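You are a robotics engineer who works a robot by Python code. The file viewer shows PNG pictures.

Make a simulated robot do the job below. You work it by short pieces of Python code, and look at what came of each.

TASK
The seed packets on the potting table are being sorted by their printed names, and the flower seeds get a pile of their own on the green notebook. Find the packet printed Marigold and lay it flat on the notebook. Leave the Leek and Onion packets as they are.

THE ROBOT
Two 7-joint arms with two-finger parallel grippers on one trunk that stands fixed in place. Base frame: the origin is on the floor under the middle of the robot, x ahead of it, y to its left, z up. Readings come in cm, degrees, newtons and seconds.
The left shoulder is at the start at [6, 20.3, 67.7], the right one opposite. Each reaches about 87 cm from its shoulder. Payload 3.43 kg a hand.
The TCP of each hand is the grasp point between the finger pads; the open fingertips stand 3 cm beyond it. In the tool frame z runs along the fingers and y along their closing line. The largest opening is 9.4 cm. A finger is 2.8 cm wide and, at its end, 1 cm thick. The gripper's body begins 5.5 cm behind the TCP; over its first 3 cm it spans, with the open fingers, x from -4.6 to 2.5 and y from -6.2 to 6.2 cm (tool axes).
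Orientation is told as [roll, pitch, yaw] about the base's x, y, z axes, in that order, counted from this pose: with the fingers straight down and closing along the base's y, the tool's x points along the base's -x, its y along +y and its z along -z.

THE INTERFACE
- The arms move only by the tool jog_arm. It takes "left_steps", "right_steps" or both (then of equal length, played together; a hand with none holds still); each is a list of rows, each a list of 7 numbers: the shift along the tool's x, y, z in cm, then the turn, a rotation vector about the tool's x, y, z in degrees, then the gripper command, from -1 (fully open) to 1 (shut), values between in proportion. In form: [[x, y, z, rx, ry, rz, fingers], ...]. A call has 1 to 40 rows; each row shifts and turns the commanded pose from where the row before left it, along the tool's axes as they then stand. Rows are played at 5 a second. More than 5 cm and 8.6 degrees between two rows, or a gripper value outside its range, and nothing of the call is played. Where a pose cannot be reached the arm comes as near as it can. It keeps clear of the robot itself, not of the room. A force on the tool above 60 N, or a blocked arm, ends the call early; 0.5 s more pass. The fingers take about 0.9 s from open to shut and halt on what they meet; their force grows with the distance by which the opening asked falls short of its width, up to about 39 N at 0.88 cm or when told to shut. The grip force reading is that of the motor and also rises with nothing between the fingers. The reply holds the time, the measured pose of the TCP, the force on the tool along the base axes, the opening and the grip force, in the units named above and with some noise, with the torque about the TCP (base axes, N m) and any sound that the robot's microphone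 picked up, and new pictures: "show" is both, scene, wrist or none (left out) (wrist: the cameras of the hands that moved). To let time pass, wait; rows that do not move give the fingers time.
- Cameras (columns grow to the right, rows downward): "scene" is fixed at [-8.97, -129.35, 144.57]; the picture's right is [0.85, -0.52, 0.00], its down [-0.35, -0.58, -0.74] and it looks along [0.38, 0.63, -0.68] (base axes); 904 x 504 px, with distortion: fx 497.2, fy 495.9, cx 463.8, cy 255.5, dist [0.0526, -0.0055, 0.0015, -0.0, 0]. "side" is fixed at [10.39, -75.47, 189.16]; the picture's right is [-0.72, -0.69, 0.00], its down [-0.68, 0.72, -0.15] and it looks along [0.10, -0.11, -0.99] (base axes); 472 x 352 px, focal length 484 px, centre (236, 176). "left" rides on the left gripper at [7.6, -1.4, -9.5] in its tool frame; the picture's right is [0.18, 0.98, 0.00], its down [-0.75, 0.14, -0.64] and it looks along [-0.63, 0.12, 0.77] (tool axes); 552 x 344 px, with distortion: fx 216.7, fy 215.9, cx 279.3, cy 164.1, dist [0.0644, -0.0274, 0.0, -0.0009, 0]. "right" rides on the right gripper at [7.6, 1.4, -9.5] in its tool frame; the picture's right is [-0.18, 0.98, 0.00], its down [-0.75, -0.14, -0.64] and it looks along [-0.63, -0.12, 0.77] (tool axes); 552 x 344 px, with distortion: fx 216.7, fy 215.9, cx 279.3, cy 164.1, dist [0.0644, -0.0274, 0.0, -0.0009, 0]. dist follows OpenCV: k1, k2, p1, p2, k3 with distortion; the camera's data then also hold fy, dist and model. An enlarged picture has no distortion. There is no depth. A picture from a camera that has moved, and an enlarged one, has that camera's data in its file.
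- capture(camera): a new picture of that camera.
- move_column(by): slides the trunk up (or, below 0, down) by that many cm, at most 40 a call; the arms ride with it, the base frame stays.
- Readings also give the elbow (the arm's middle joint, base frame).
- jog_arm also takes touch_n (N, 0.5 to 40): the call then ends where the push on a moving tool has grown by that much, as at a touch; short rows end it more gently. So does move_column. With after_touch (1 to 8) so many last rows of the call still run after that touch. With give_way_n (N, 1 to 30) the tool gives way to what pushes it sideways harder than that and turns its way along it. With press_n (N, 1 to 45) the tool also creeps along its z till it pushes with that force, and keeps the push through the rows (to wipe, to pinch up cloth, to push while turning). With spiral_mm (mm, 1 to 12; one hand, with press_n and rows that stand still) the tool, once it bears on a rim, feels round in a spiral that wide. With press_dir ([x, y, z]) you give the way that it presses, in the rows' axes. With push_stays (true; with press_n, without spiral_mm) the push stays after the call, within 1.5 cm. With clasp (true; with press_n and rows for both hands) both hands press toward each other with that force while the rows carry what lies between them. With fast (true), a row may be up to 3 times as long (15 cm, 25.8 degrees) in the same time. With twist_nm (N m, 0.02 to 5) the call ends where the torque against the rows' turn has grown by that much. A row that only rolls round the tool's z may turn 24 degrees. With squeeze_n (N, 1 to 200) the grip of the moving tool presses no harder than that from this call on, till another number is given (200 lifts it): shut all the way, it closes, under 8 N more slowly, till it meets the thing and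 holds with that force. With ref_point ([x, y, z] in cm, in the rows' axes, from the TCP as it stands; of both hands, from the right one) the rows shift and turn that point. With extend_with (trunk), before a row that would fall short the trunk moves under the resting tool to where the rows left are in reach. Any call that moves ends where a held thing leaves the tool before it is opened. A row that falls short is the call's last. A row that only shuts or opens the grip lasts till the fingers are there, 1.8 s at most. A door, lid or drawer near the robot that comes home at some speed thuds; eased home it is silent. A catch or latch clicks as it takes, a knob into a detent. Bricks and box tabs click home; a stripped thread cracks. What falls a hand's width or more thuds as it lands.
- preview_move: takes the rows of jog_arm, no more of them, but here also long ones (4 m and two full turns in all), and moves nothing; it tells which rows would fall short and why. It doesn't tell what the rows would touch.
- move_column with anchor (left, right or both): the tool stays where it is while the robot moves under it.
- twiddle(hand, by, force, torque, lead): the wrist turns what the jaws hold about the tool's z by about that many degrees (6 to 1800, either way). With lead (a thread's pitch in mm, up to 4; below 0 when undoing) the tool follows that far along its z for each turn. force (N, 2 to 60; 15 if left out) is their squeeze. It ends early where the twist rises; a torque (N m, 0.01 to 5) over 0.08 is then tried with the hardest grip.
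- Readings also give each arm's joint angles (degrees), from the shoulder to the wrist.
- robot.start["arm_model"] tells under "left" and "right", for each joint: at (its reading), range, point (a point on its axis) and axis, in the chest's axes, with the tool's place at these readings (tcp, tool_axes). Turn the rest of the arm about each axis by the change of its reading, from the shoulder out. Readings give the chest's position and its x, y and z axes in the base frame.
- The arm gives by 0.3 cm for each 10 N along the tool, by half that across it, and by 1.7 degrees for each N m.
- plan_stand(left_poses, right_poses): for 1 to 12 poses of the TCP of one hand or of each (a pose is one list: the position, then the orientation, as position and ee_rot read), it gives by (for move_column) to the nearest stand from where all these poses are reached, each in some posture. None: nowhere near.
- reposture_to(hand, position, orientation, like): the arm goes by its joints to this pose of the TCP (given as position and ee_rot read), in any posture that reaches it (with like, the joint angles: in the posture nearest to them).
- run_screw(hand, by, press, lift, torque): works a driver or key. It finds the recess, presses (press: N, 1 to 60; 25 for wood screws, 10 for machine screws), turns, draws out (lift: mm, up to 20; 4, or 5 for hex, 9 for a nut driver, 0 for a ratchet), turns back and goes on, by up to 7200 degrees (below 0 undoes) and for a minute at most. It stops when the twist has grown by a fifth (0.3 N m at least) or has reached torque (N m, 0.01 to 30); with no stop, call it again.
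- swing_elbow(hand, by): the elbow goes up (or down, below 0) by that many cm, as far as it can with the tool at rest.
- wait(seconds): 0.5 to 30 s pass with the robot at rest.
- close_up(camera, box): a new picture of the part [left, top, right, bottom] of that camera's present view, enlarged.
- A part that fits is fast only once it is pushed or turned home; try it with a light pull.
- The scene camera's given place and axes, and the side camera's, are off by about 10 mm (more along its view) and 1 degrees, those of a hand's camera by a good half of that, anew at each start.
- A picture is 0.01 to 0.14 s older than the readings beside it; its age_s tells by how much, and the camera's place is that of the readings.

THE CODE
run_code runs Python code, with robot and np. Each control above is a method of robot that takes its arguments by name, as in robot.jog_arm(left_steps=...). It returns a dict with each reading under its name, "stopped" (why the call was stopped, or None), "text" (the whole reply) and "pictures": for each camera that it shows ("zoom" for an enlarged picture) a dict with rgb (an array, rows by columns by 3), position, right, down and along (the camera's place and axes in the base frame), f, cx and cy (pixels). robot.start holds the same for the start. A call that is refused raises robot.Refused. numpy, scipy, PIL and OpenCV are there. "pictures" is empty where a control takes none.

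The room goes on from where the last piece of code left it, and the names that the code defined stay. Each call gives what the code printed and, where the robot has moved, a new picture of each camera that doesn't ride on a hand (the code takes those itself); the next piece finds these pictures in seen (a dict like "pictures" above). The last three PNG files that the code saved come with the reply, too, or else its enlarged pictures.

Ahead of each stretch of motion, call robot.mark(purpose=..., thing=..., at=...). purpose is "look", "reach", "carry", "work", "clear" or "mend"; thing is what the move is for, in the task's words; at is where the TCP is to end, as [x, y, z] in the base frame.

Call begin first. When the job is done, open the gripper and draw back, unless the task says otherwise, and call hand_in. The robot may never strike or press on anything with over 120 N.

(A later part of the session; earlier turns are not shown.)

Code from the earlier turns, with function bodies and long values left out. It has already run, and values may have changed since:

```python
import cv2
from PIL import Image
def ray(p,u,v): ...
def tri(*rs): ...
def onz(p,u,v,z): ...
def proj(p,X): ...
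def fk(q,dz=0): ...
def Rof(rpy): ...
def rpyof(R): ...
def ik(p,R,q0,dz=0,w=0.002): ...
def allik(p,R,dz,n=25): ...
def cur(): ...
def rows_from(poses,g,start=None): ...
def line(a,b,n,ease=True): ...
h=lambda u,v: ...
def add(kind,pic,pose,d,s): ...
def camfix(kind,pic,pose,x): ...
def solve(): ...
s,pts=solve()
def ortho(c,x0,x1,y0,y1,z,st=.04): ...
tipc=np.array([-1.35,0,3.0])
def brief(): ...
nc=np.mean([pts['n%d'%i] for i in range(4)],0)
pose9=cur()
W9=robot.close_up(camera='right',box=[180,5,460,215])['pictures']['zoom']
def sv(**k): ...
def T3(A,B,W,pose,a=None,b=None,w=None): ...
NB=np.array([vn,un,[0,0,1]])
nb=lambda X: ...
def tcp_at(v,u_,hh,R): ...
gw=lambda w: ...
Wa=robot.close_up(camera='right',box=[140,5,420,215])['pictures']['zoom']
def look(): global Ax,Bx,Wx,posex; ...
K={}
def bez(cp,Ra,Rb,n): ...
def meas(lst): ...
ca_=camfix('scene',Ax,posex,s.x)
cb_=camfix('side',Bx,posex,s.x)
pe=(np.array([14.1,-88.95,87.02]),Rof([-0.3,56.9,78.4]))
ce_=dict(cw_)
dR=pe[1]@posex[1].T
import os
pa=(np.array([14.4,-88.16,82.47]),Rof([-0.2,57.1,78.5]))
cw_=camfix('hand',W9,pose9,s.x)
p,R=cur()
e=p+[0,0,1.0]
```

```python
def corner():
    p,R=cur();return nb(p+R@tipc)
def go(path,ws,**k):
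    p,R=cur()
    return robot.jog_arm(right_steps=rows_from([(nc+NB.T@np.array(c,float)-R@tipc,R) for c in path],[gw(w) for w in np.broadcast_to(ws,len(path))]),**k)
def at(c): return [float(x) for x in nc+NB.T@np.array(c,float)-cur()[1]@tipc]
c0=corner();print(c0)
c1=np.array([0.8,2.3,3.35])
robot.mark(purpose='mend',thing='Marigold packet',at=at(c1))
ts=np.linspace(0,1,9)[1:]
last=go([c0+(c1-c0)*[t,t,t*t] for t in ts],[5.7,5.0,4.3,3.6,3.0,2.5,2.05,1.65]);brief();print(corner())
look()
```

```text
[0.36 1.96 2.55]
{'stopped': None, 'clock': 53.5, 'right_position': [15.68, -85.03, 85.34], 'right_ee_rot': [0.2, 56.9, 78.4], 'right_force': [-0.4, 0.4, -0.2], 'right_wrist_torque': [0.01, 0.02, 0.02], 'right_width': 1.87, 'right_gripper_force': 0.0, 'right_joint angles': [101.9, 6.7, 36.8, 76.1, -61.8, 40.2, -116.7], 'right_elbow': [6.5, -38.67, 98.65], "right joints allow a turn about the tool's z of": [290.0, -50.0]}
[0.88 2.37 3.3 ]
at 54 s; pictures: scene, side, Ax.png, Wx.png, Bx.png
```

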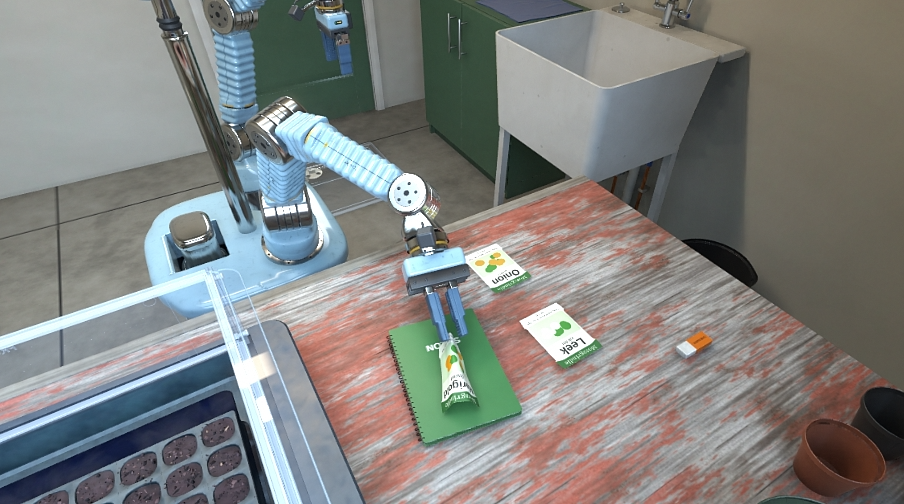

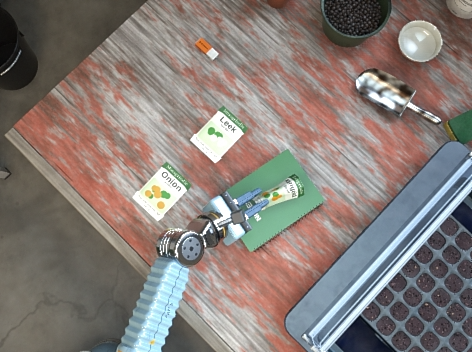

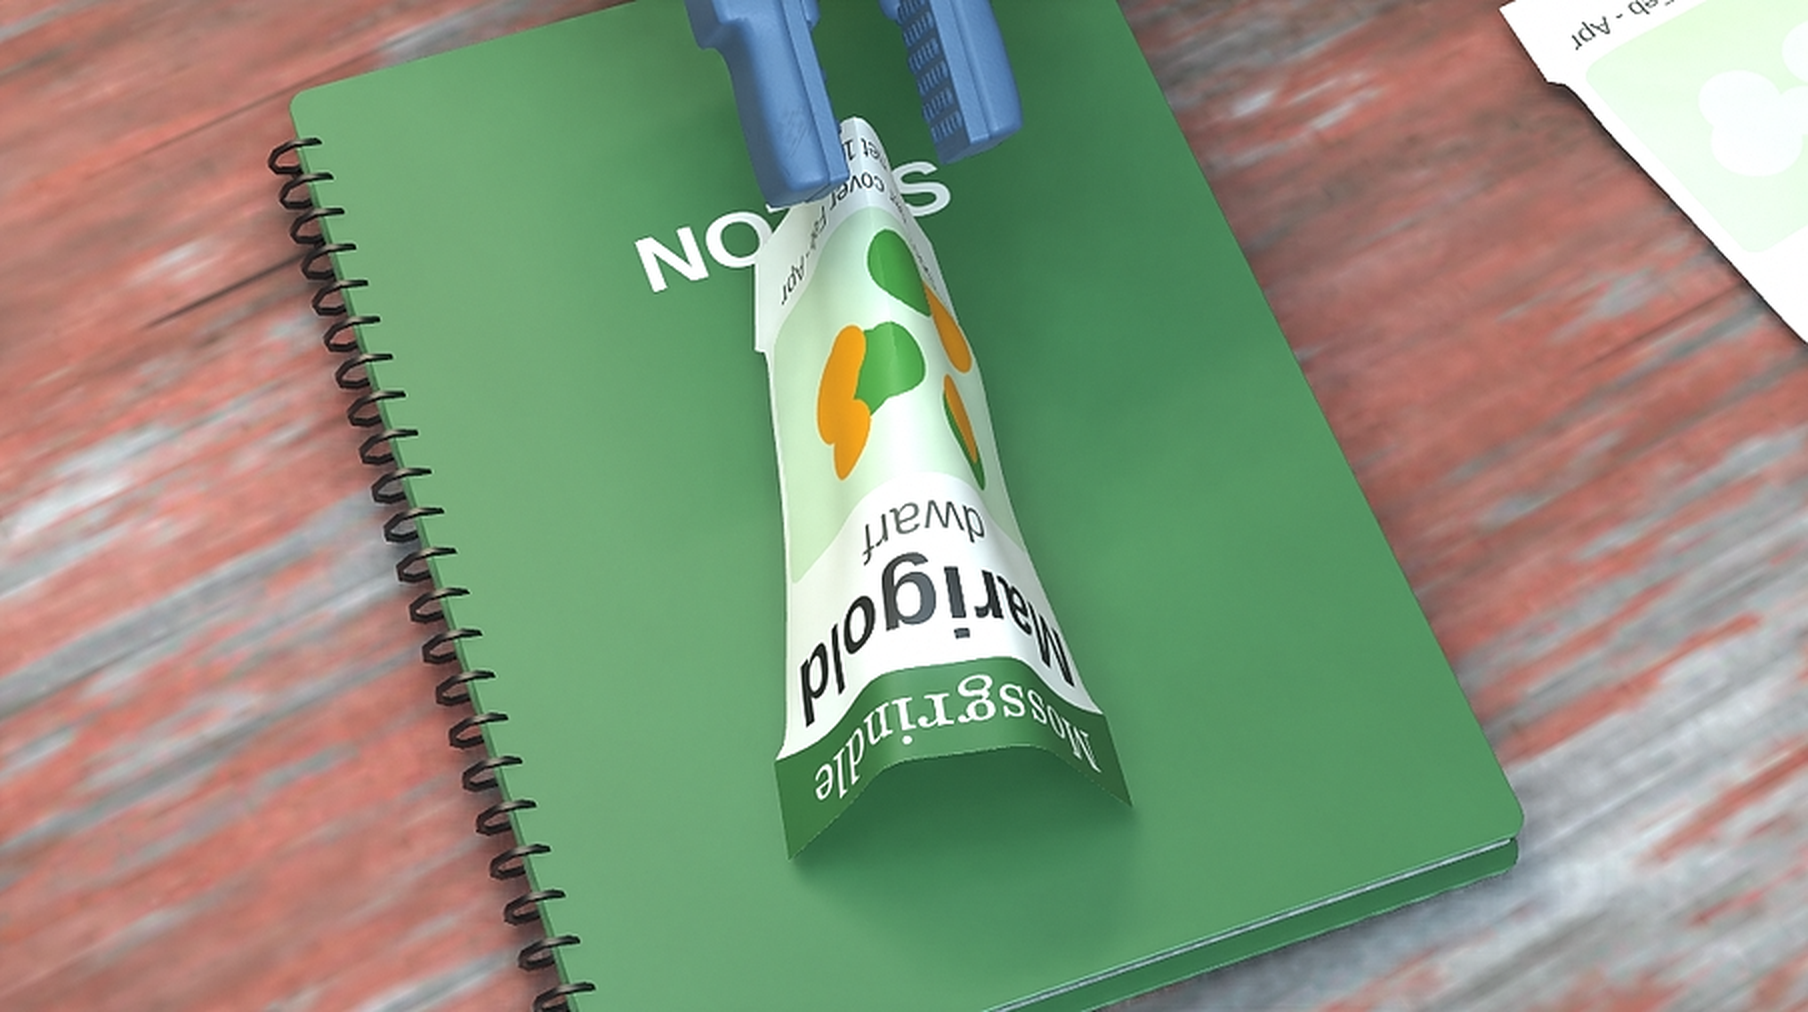

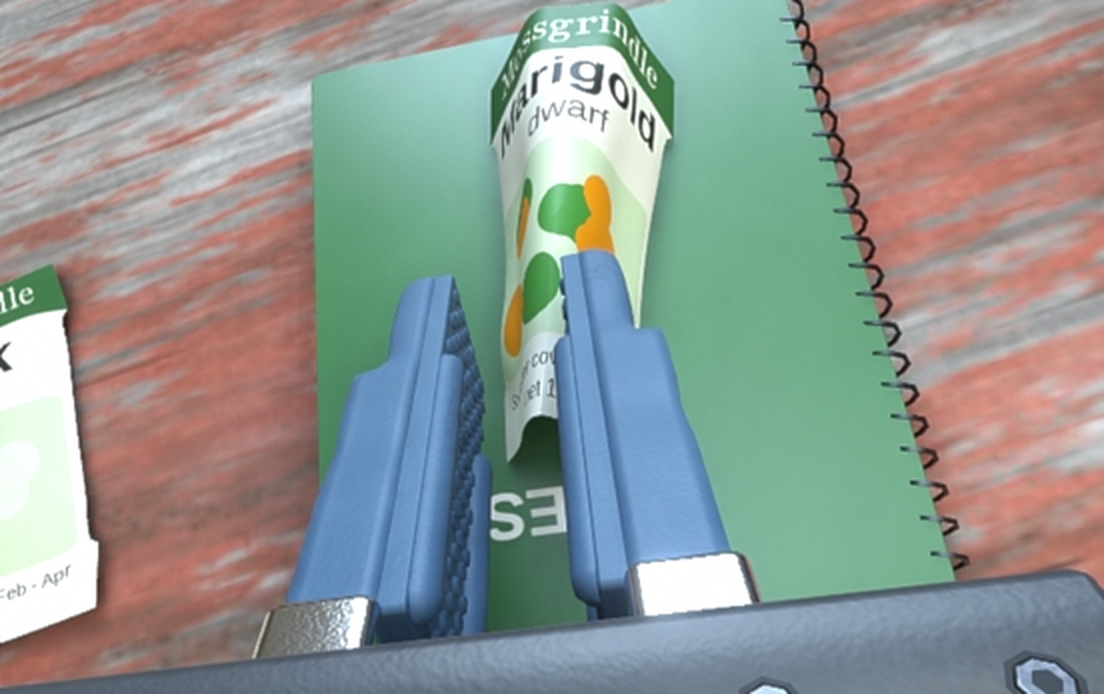

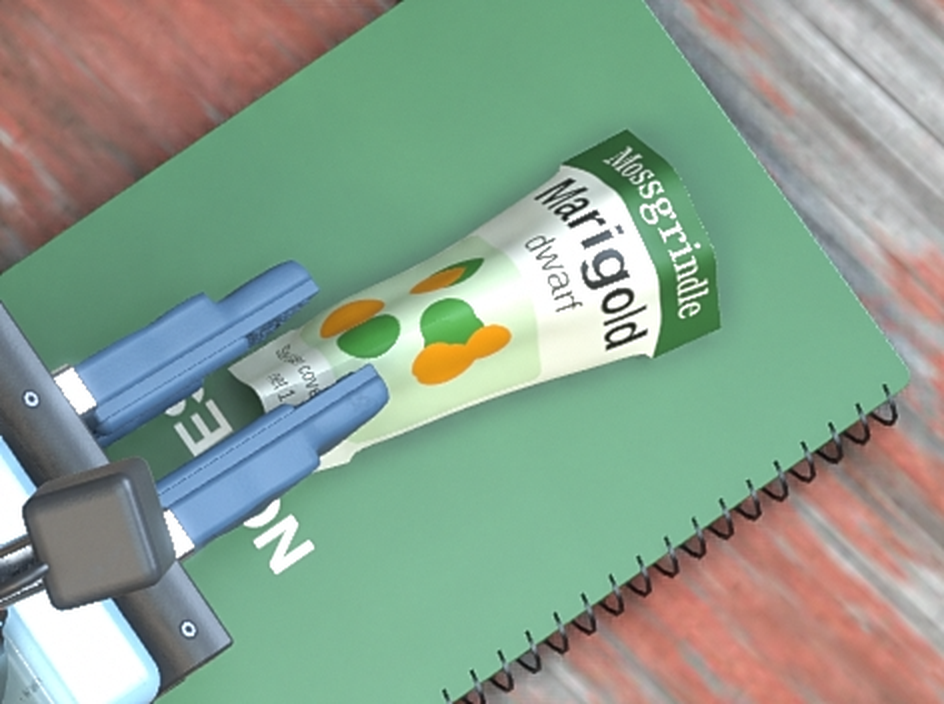

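```python
o=meas([('farM',(1133,807),(627,128),(490,88)),('fard',(790,860),(720,328),(674,78)),('nearS',(931,238),(228,368),(508,462)),('ridge near',(853,117),None,(540,416)),('ridge far',(965,749),(698,215),(575,5)),('green',(885,322),(430,325),(565,235))])
print(nb(onz(camfix('scene',Ax,posex,s.x),*h(756,252),nc[2]+.2)))
old=Ax['rgb'].astype(float);look();print(np.abs(cv2.GaussianBlur(old-Ax['rgb'],(0,0),2)).max())
a_=robot.close_up(camera='scene',box=[420,310,490,370]);w_=robot.close_up(camera='right',box=[240,95,340,185]);b_=robot.close_up(camera='side',box=[240,180,290,216])
for n_,r_ in (('a_',a_),('w_',w_),('b_',b_)): Image.fromarray(r_['pictures']['zoom']['rgb']).save(n_+'.png')
```

```text
farM [ 1.57 -8.18  0.37] [0.07, 0.12, 0.16]
fard [-3.69 -7.21  0.38] [0.08, 0.11, 0.13]
nearS [2.23 3.2  0.31] [0.08, 0.14, 0.2]
ridge near [0.89 3.26 4.08] [0.08, 0.08]
ridge far [-1.14 -7.84  2.94] [0.13, 0.03, 0.11]
green [ 0.07 -0.8   3.92] [0.09, 0.2, 0.26]
[-0.6  4.   0.2]
1.41572772567449
at 54 s; pictures: a_.png, w_.png, b_.png
```

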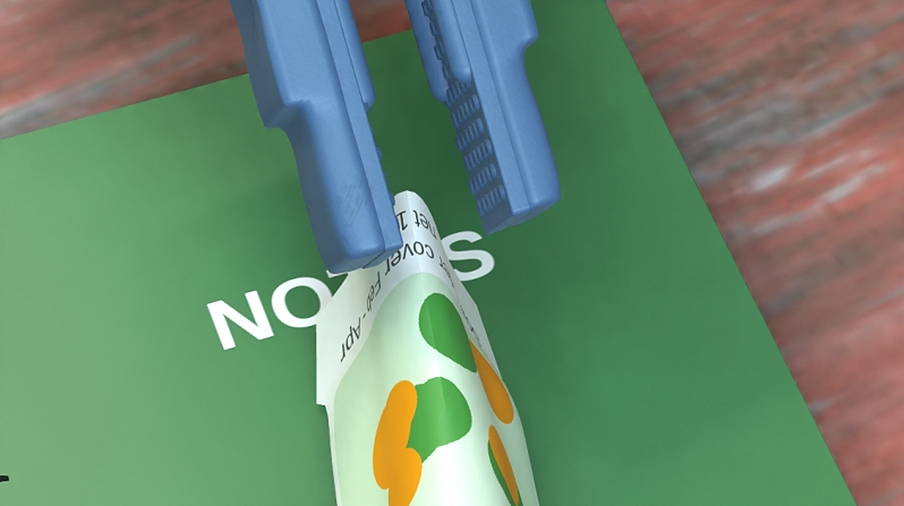

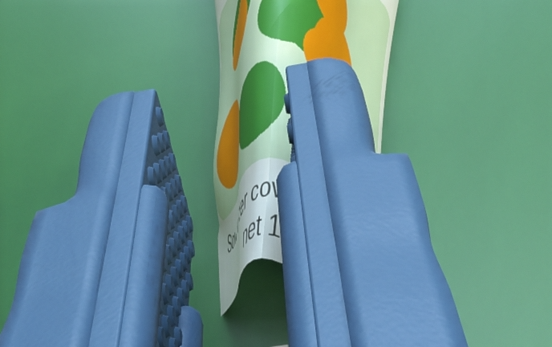

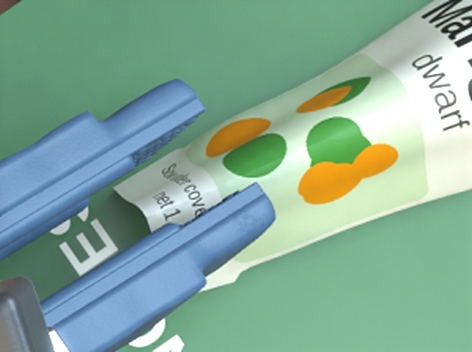

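```python
c0=corner()
axp=np.array([-2.0,-11.2,0]);axp/=np.linalg.norm(axp)
c1=c0+2.6*axp+[-0.7,0,0.42]
robot.mark(purpose='mend',thing='Marigold packet',at=at(c1))
last=go([c0+(c1-c0)*t for t in (.25,.5,.75,1)],[1.5,1.2,0.9,0.9]);brief();print(corner())
look()
```

```text
{'stopped': None, 'clock': 54.9, 'right_position': [14.03, -87.34, 85.81], 'right_ee_rot': [0.0, 56.9, 78.4], 'right_force': [-1.0, 0.8, 0.1], 'right_wrist_torque': [0.0, 0.01, -0.01], 'right_width': 0.96, 'right_gripper_force': 0.1, 'right_joint angles': [102.4, 10.5, 36.6, 69.7, -59.3, 40.7, -122.5], 'right_elbow': [6.16, -40.2, 97.48], "right joints allow a turn about the tool's z of": [300.0, -50.0]}
[-0.27 -0.22  3.77]
at 55 s; pictures: scene, side, Ax.png, Wx.png, Bx.png
```

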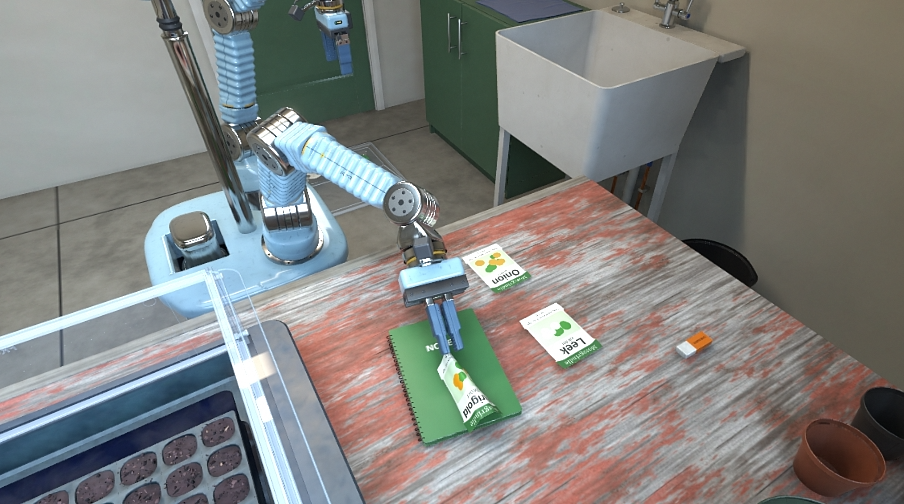

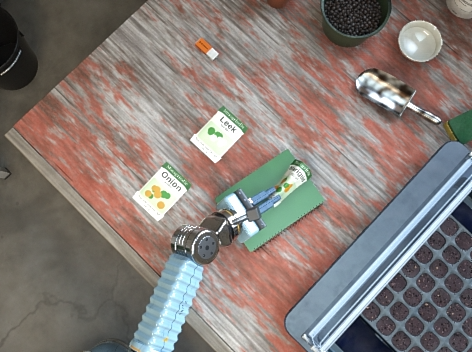

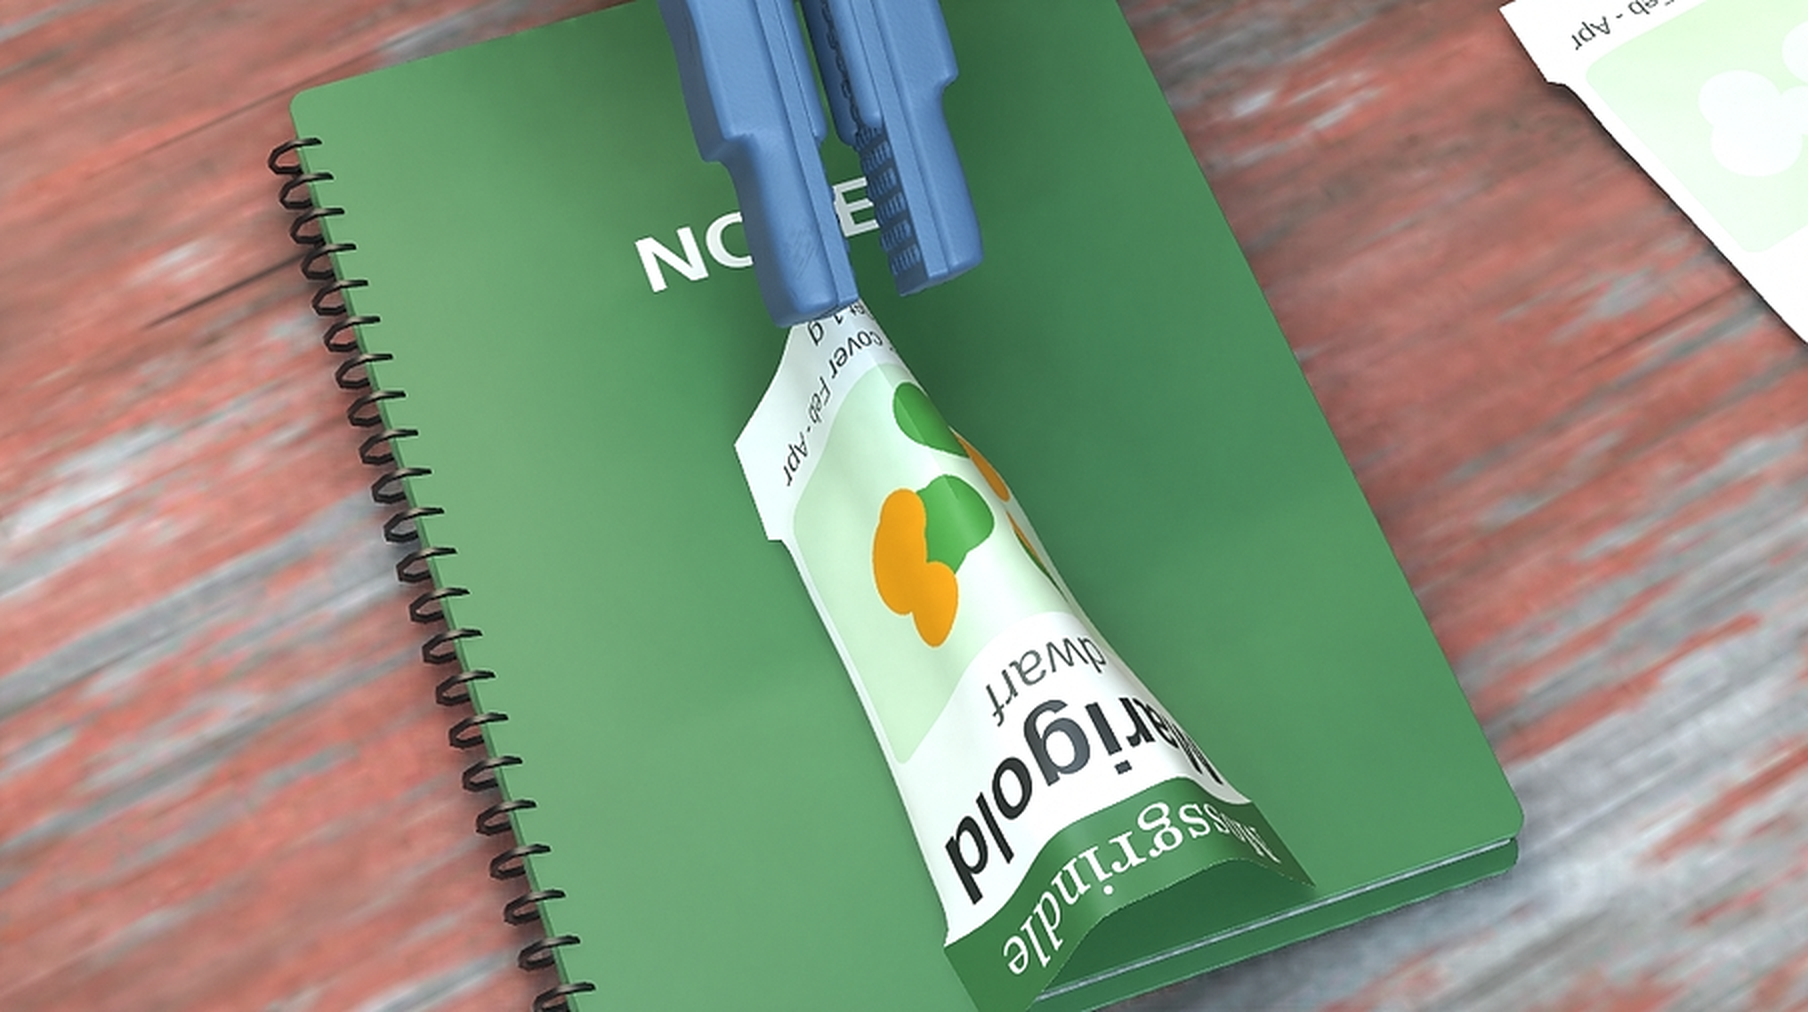

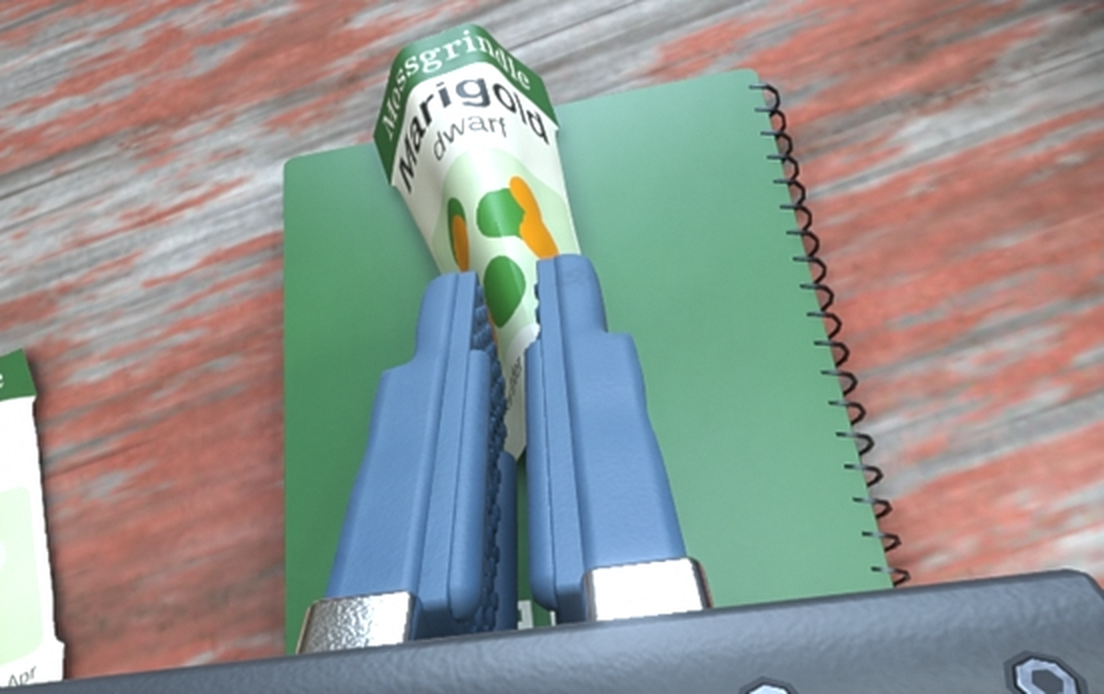

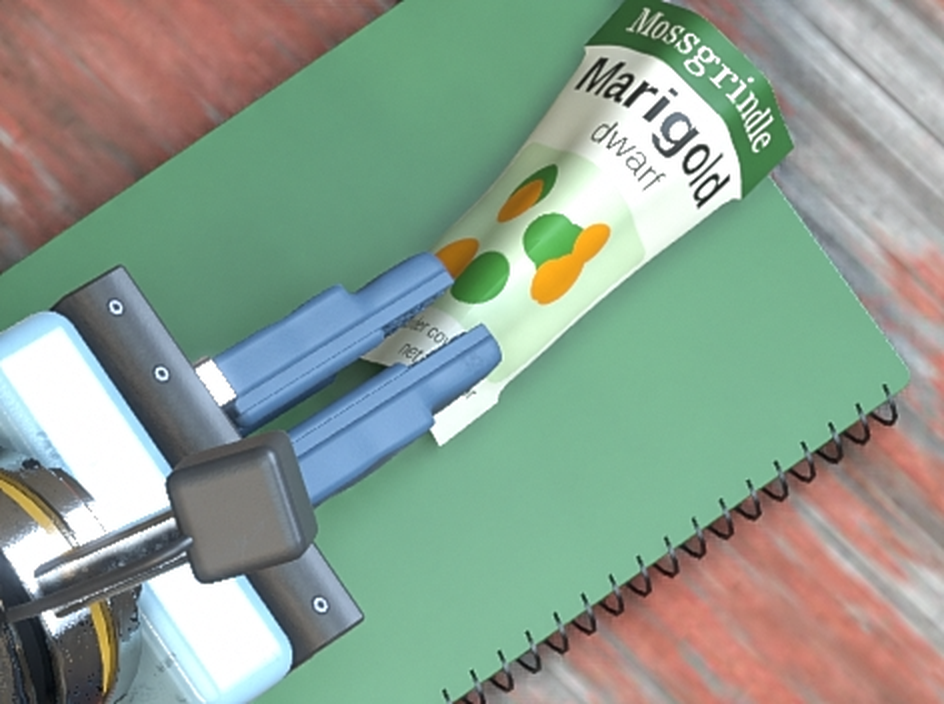

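```python
old=Ax['rgb'].astype(float);look();print(np.abs(cv2.GaussianBlur(old-Ax['rgb'],(0,0),2)).max())
o=meas([('farM',(1316,887),None,(374,135)),('bandd',(944,946),(742,198),(558,126)),('nearA',(735,446),(440,446),None),('green',(947,476),(535,252),(512,237))])
print(nb(onz(camfix('side',Bx,posex,s.x),*h(364,358),nc[2]+.25)))
a_=robot.close_up(camera='scene',box=[420,330,490,390]);w_=robot.close_up(camera='right',box=[240,95,340,185]);b_=robot.close_up(camera='side',box=[255,175,305,211])
for n_,r_ in (('a_',a_),('w_',w_),('b_',b_)): Image.fromarray(r_['pictures']['zoom']['rgb']).save(n_+'.png')
```

```text
209.41884478017423
farM [  3.87 -10.31   0.15] [0.04, 0.04]
bandd [-1.63 -9.38  0.15] [0.25, 0.32, 0.07]
nearA [-2.16  0.15  0.45] [0.03, 0.03]
green [ 0.05 -3.81  3.75] [0.13, 0.27, 0.35]
[0.68 0.41 0.25]
at 55 s; pictures: a_.png, w_.png, b_.png
```

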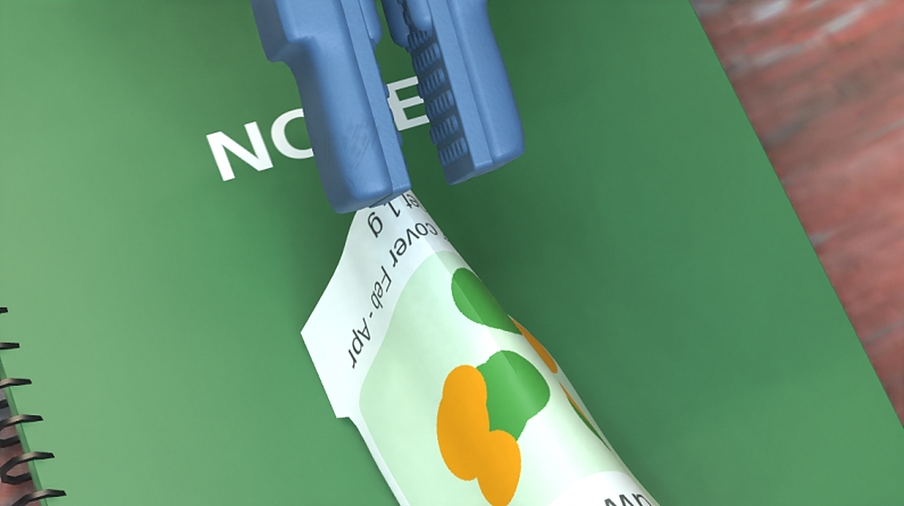

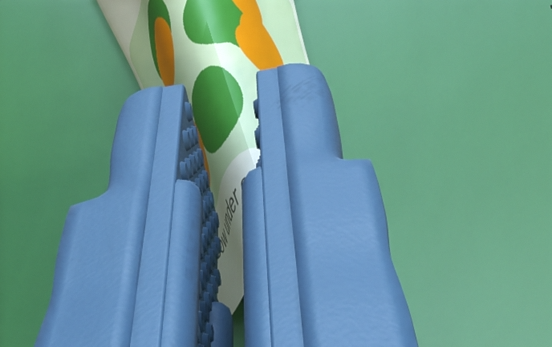

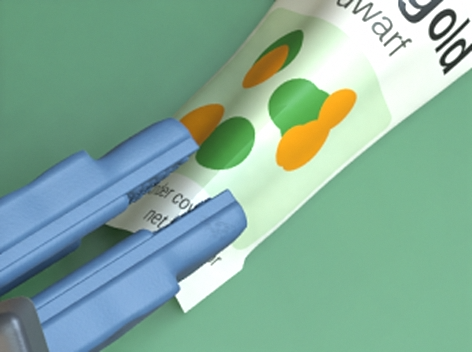

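```python
old=Ax['rgb'].astype(float);look();print(np.abs(cv2.GaussianBlur(old-Ax['rgb'],(0,0),2)).max())
def look(sb=[375,315,565,450],wb=[130,0,450,220],bb=[228,145,338,228]):
    global Ax,Bx,Wx,posex
    posex=cur()
    Ax=robot.close_up(camera='scene',box=sb)['pictures']['zoom']
    Wx=robot.close_up(camera='right',box=wb)['pictures']['zoom']
    Bx=robot.close_up(camera='side',box=bb)['pictures']['zoom']
    sv(Ax=Ax,Wx=Wx,Bx=Bx)
look()
```

```text
1.2839848830543534
at 55 s; pictures: Ax.png, Wx.png, Bx.png
```

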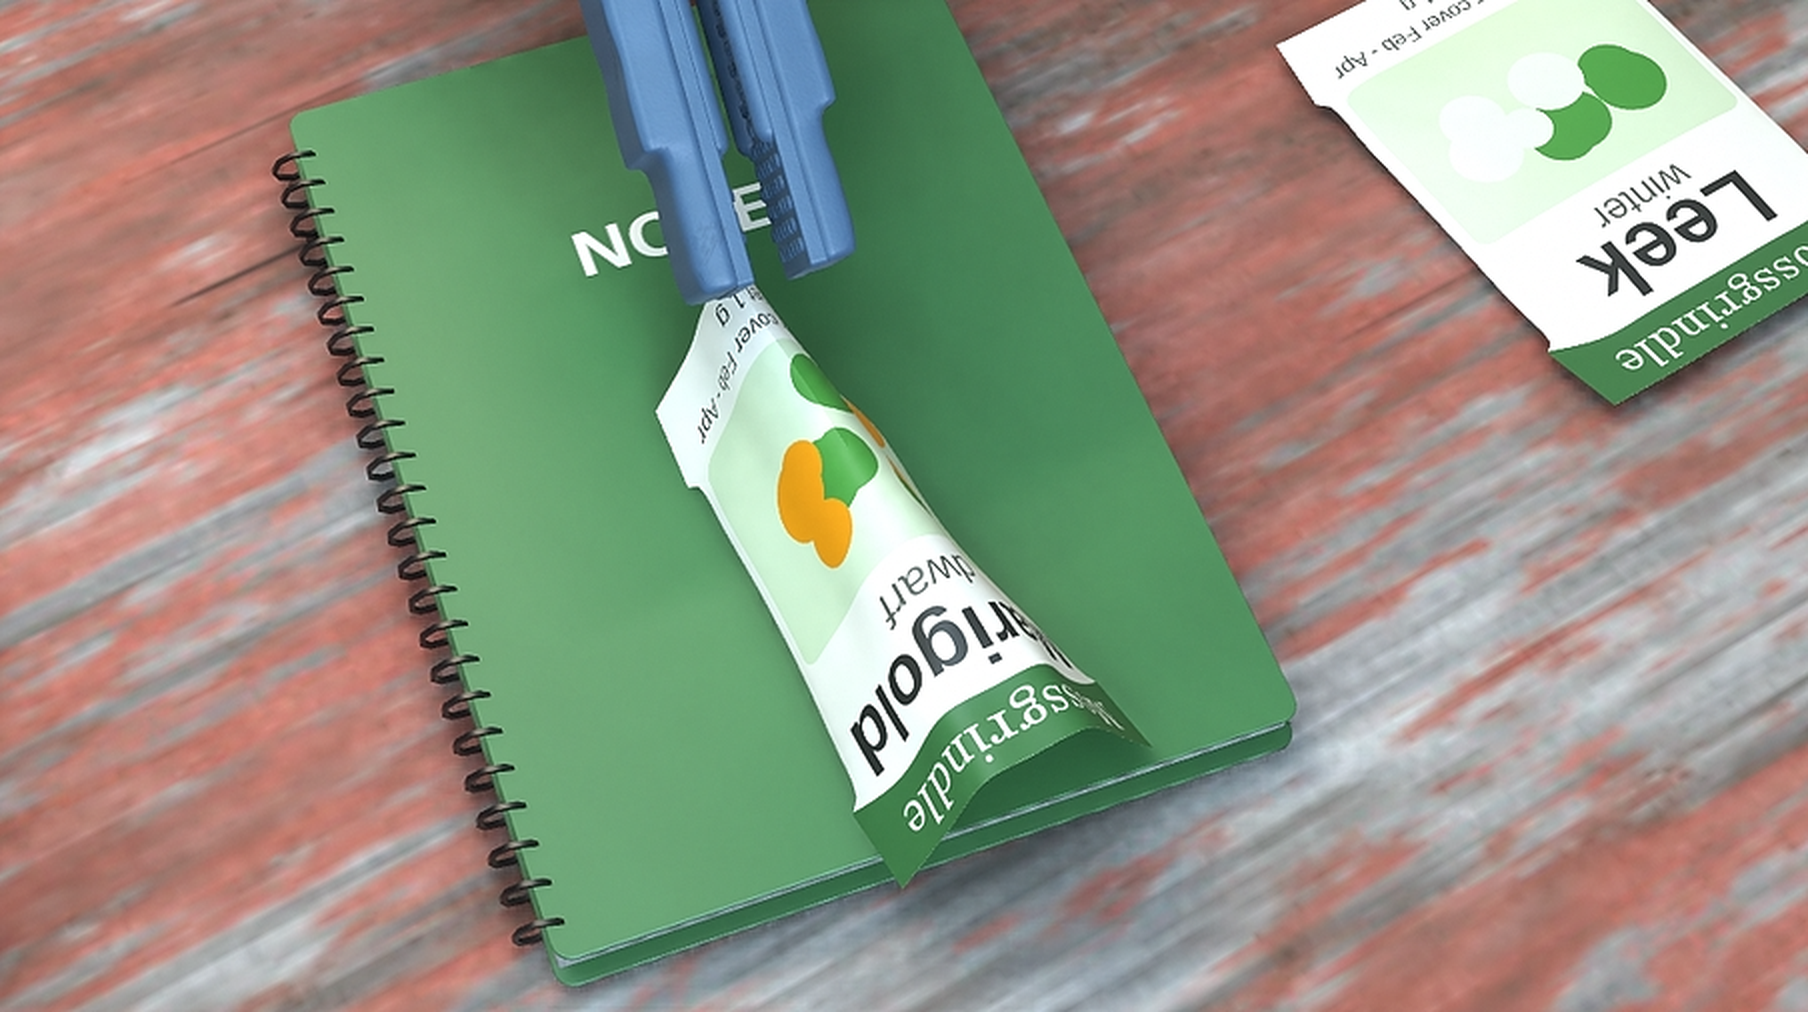

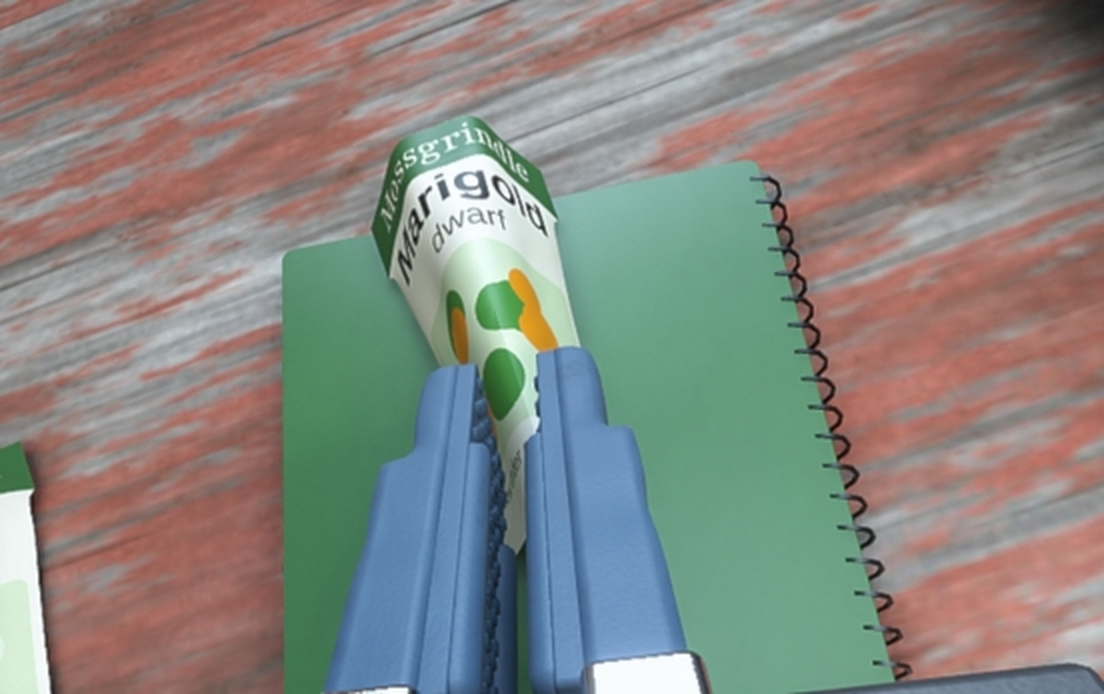

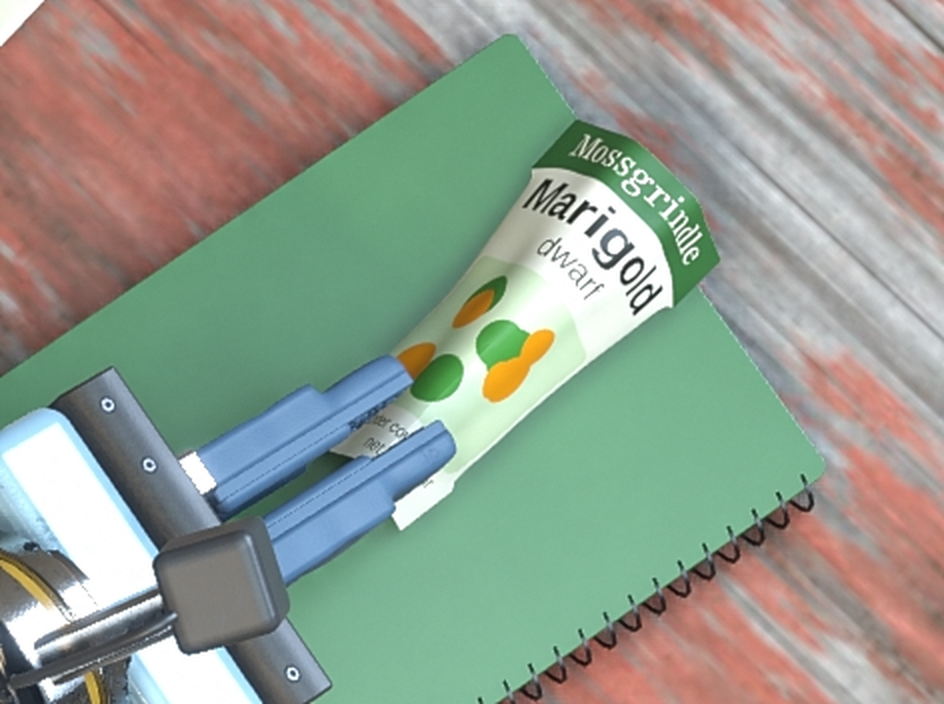

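```python
Aa=robot.close_up(camera='scene',box=[432,340,477,390])['pictures']['zoom']
Ww=robot.close_up(camera='right',box=[255,100,315,175])['pictures']['zoom']
Bb=robot.close_up(camera='side',box=[262,180,292,210])['pictures']['zoom']
p,R=cur();wd=last['right_width']/2
for nm,kind,c in (('Aa','scene',Aa),('Ww','hand',Ww),('Bb','side',Bb)):
    cc=camfix(kind,c,posex,s.x);im=cv2.resize(c['rgb'],None,fx=2,fy=2,interpolation=cv2.INTER_CUBIC)
    for y in(-wd,wd):
        for x in(-1.34,1.34):
            q_=proj(cc,p+R@[x,y,2.93])*2+.5;cv2.circle(im,tuple(int(a) for a in q_),4,(255,0,0),-1)
    Image.fromarray(im).save(nm+'.png')
```

```text
at 55 s; pictures: Aa.png, Ww.png, Bb.png
```

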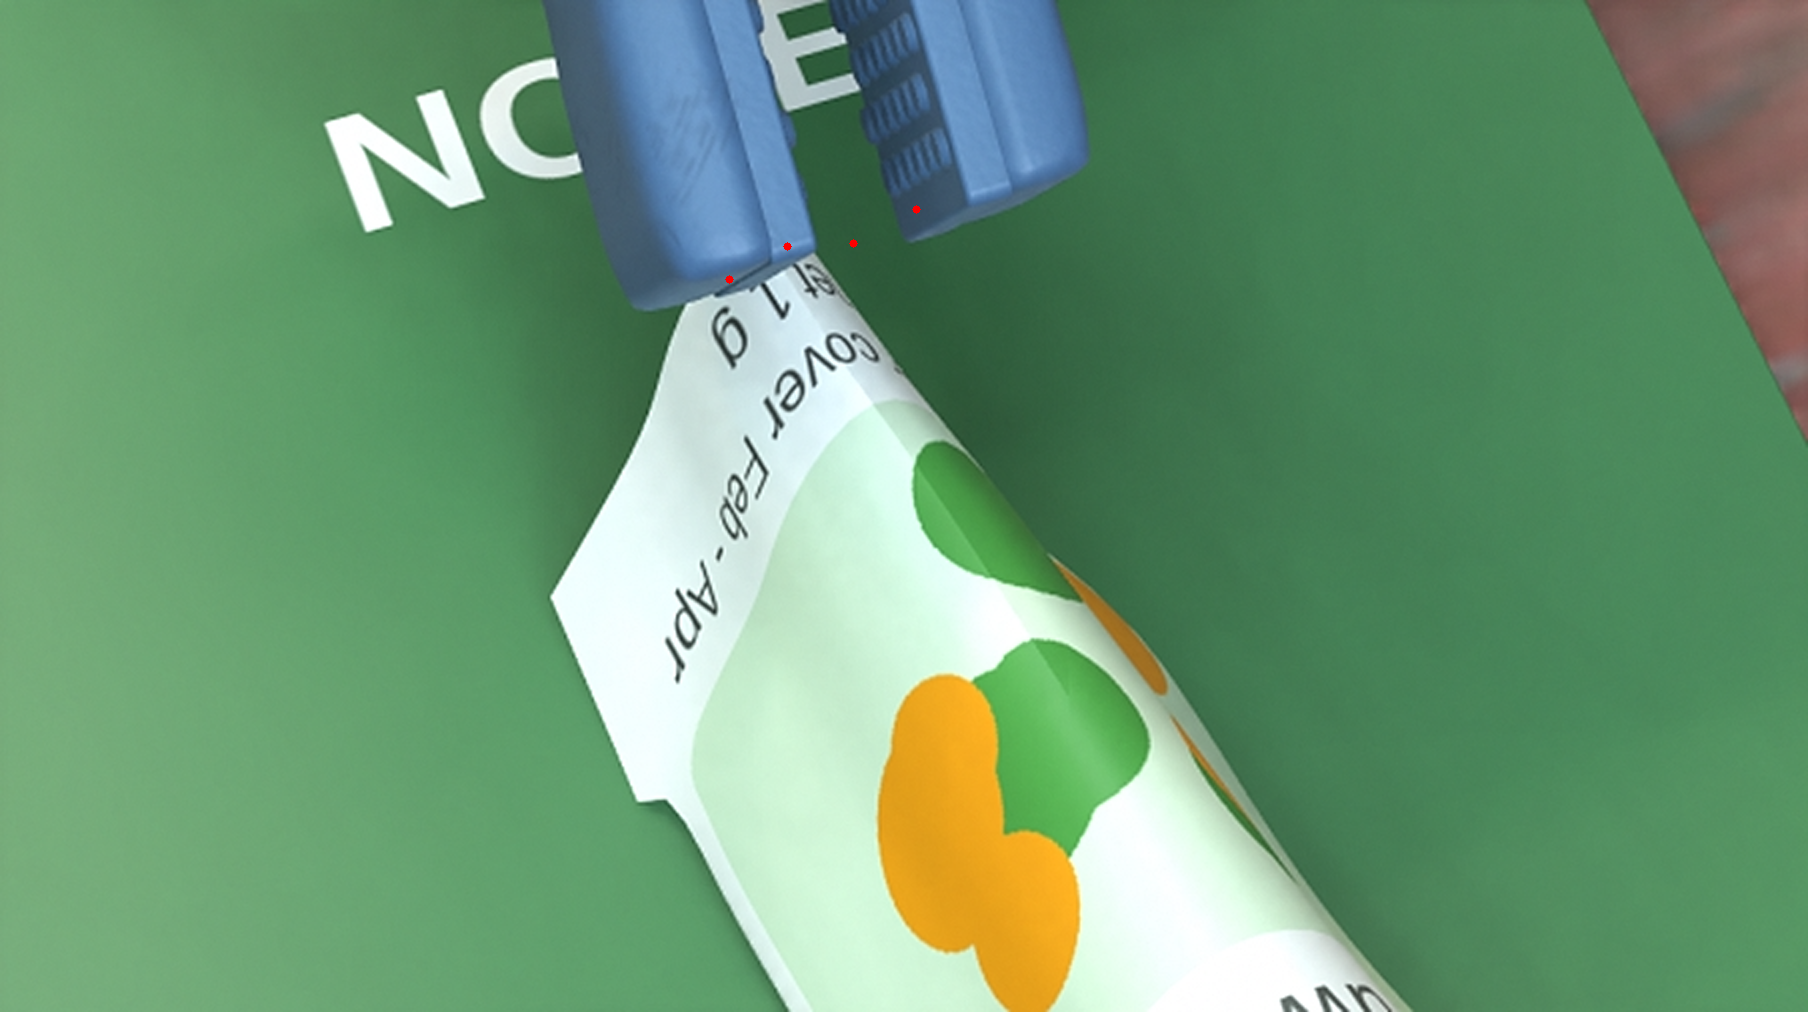

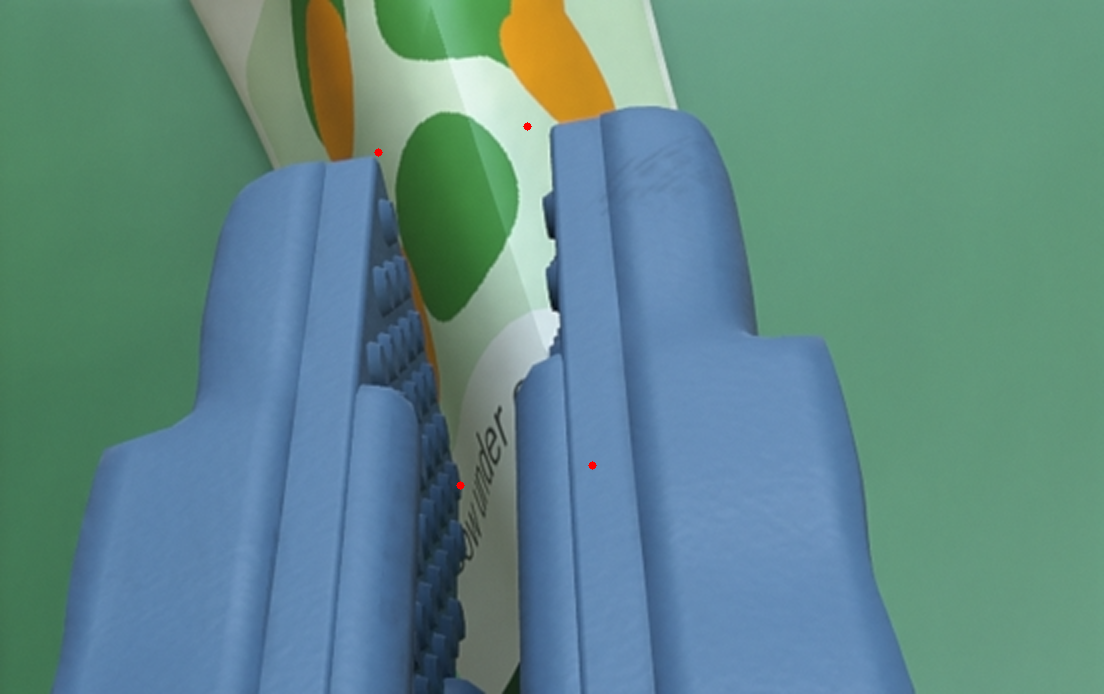

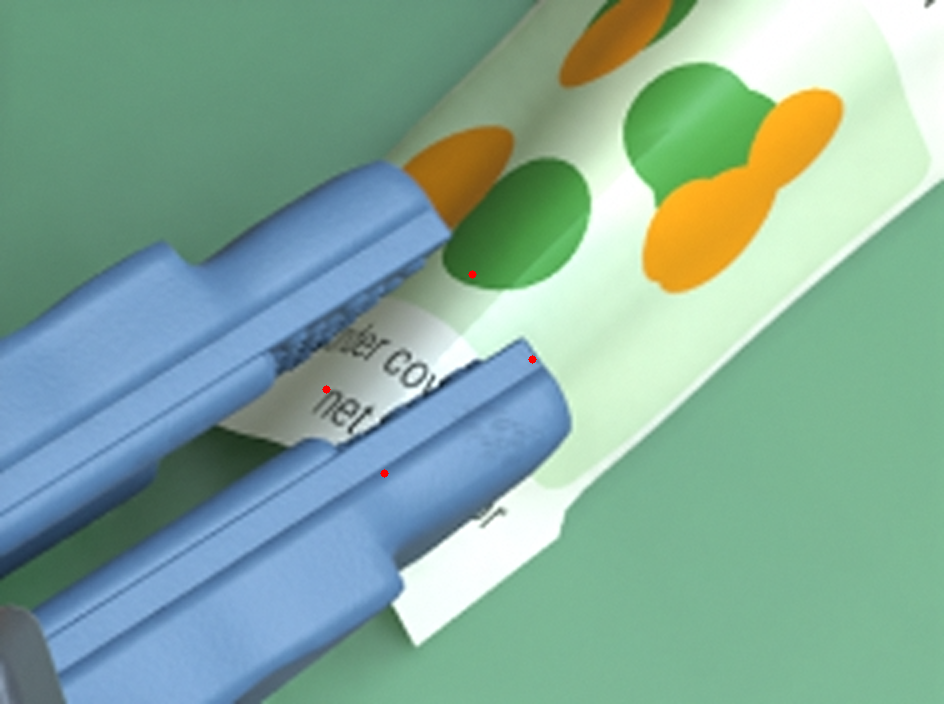

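```python
def t2(a,w,b=None): 
    X,r=T3(Aa,Bb,Ww,posex,a,b,w);return nb(X),r
r1=t2((875,404),(540,310));r2=t2((1033,639),(449,59));print(r1,r2)
d=r1[0]-r2[0];d/=np.linalg.norm(d);print(d,'end',r1[0]+d*1.85)
print('f+',t2((815,243),(553,128)),nb(p+R@[1.34,wd+.1,2.93]),nb(p+R@[-1.34,wd+.1,2.93]))
print('f-',t2((970,203),(376,157)),nb(p+R@[1.34,-wd-.1,2.93]),nb(p+R@[-1.34,-wd-.1,2.93]))
print('side+scene',t2((875,404),None,(460,337)),t2((815,243),None,(523,339)))
```

```text
(array([-0.3 , -1.51,  3.74]), [0.21, 0.21]) (array([ 0.14, -3.76,  3.69]), [0.19, 0.19])
[-0.19  0.98  0.02] end [-0.65  0.31  3.79]
f+ (array([-0.73, -1.64,  6.04]), [0.17, 0.17]) [-0.85 -1.63  6.07] [-0.85 -0.17  3.82]
f- (array([ 0.42, -1.67,  6.  ]), [0.18, 0.18]) [ 0.31 -1.63  6.07] [ 0.31 -0.17  3.82]
side+scene (array([-0.09, -1.51,  3.74]), [0.0, 0.0]) (array([-0.56, -1.67,  6.08]), [0.01, 0.01])
at 55 s; pictures: none, as the robot has not moved
```

```python
c0=corner();print(c0)
path=[(-.45,-.5,3.55),(-.5,-1.2,3.15),(-.4,-2.3,2.7),(-.2,-3.8,2.3),(0.05,-5.4,2.0),(0.3,-6.8,1.8),(0.45,-7.6,1.7)]
ws=[1.4,2.6,3.8,4.9,5.8,6.5,7.0]
robot.mark(purpose='mend',thing='Marigold packet',at=at(path[-1]))
p,R=cur()
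pv=robot.preview_move(right_steps=rows_from([(np.array(at(c)),R) for c in path],0))['text'];print(pv)
if 'every row' in pv:
    last=go(path,ws);brief();print(corner())
    look(sb=[365,330,565,470])
```

```text
[-0.27 -0.22  3.77]
every row is in reach
{'stopped': None, 'clock': 57.2, 'right_position': [13.24, -94.66, 83.76], 'right_ee_rot': [-0.4, 56.9, 77.9], 'right_force': [0.7, 0.1, 0.7], 'right_wrist_torque': [0.01, -0.04, 0.03], 'right_width': 7.06, 'right_gripper_force': 0.0, 'right_joint angles': [94.0, 27.6, 36.0, 44.7, -62.2, 47.0, -132.9], 'right_elbow': [6.73, -47.54, 90.28], "right joints allow a turn about the tool's z of": [310.0, -40.0]}
[ 0.41 -7.55  1.72]
at 58 s; pictures: scene, side, Ax.png, Wx.png, Bx.png
```

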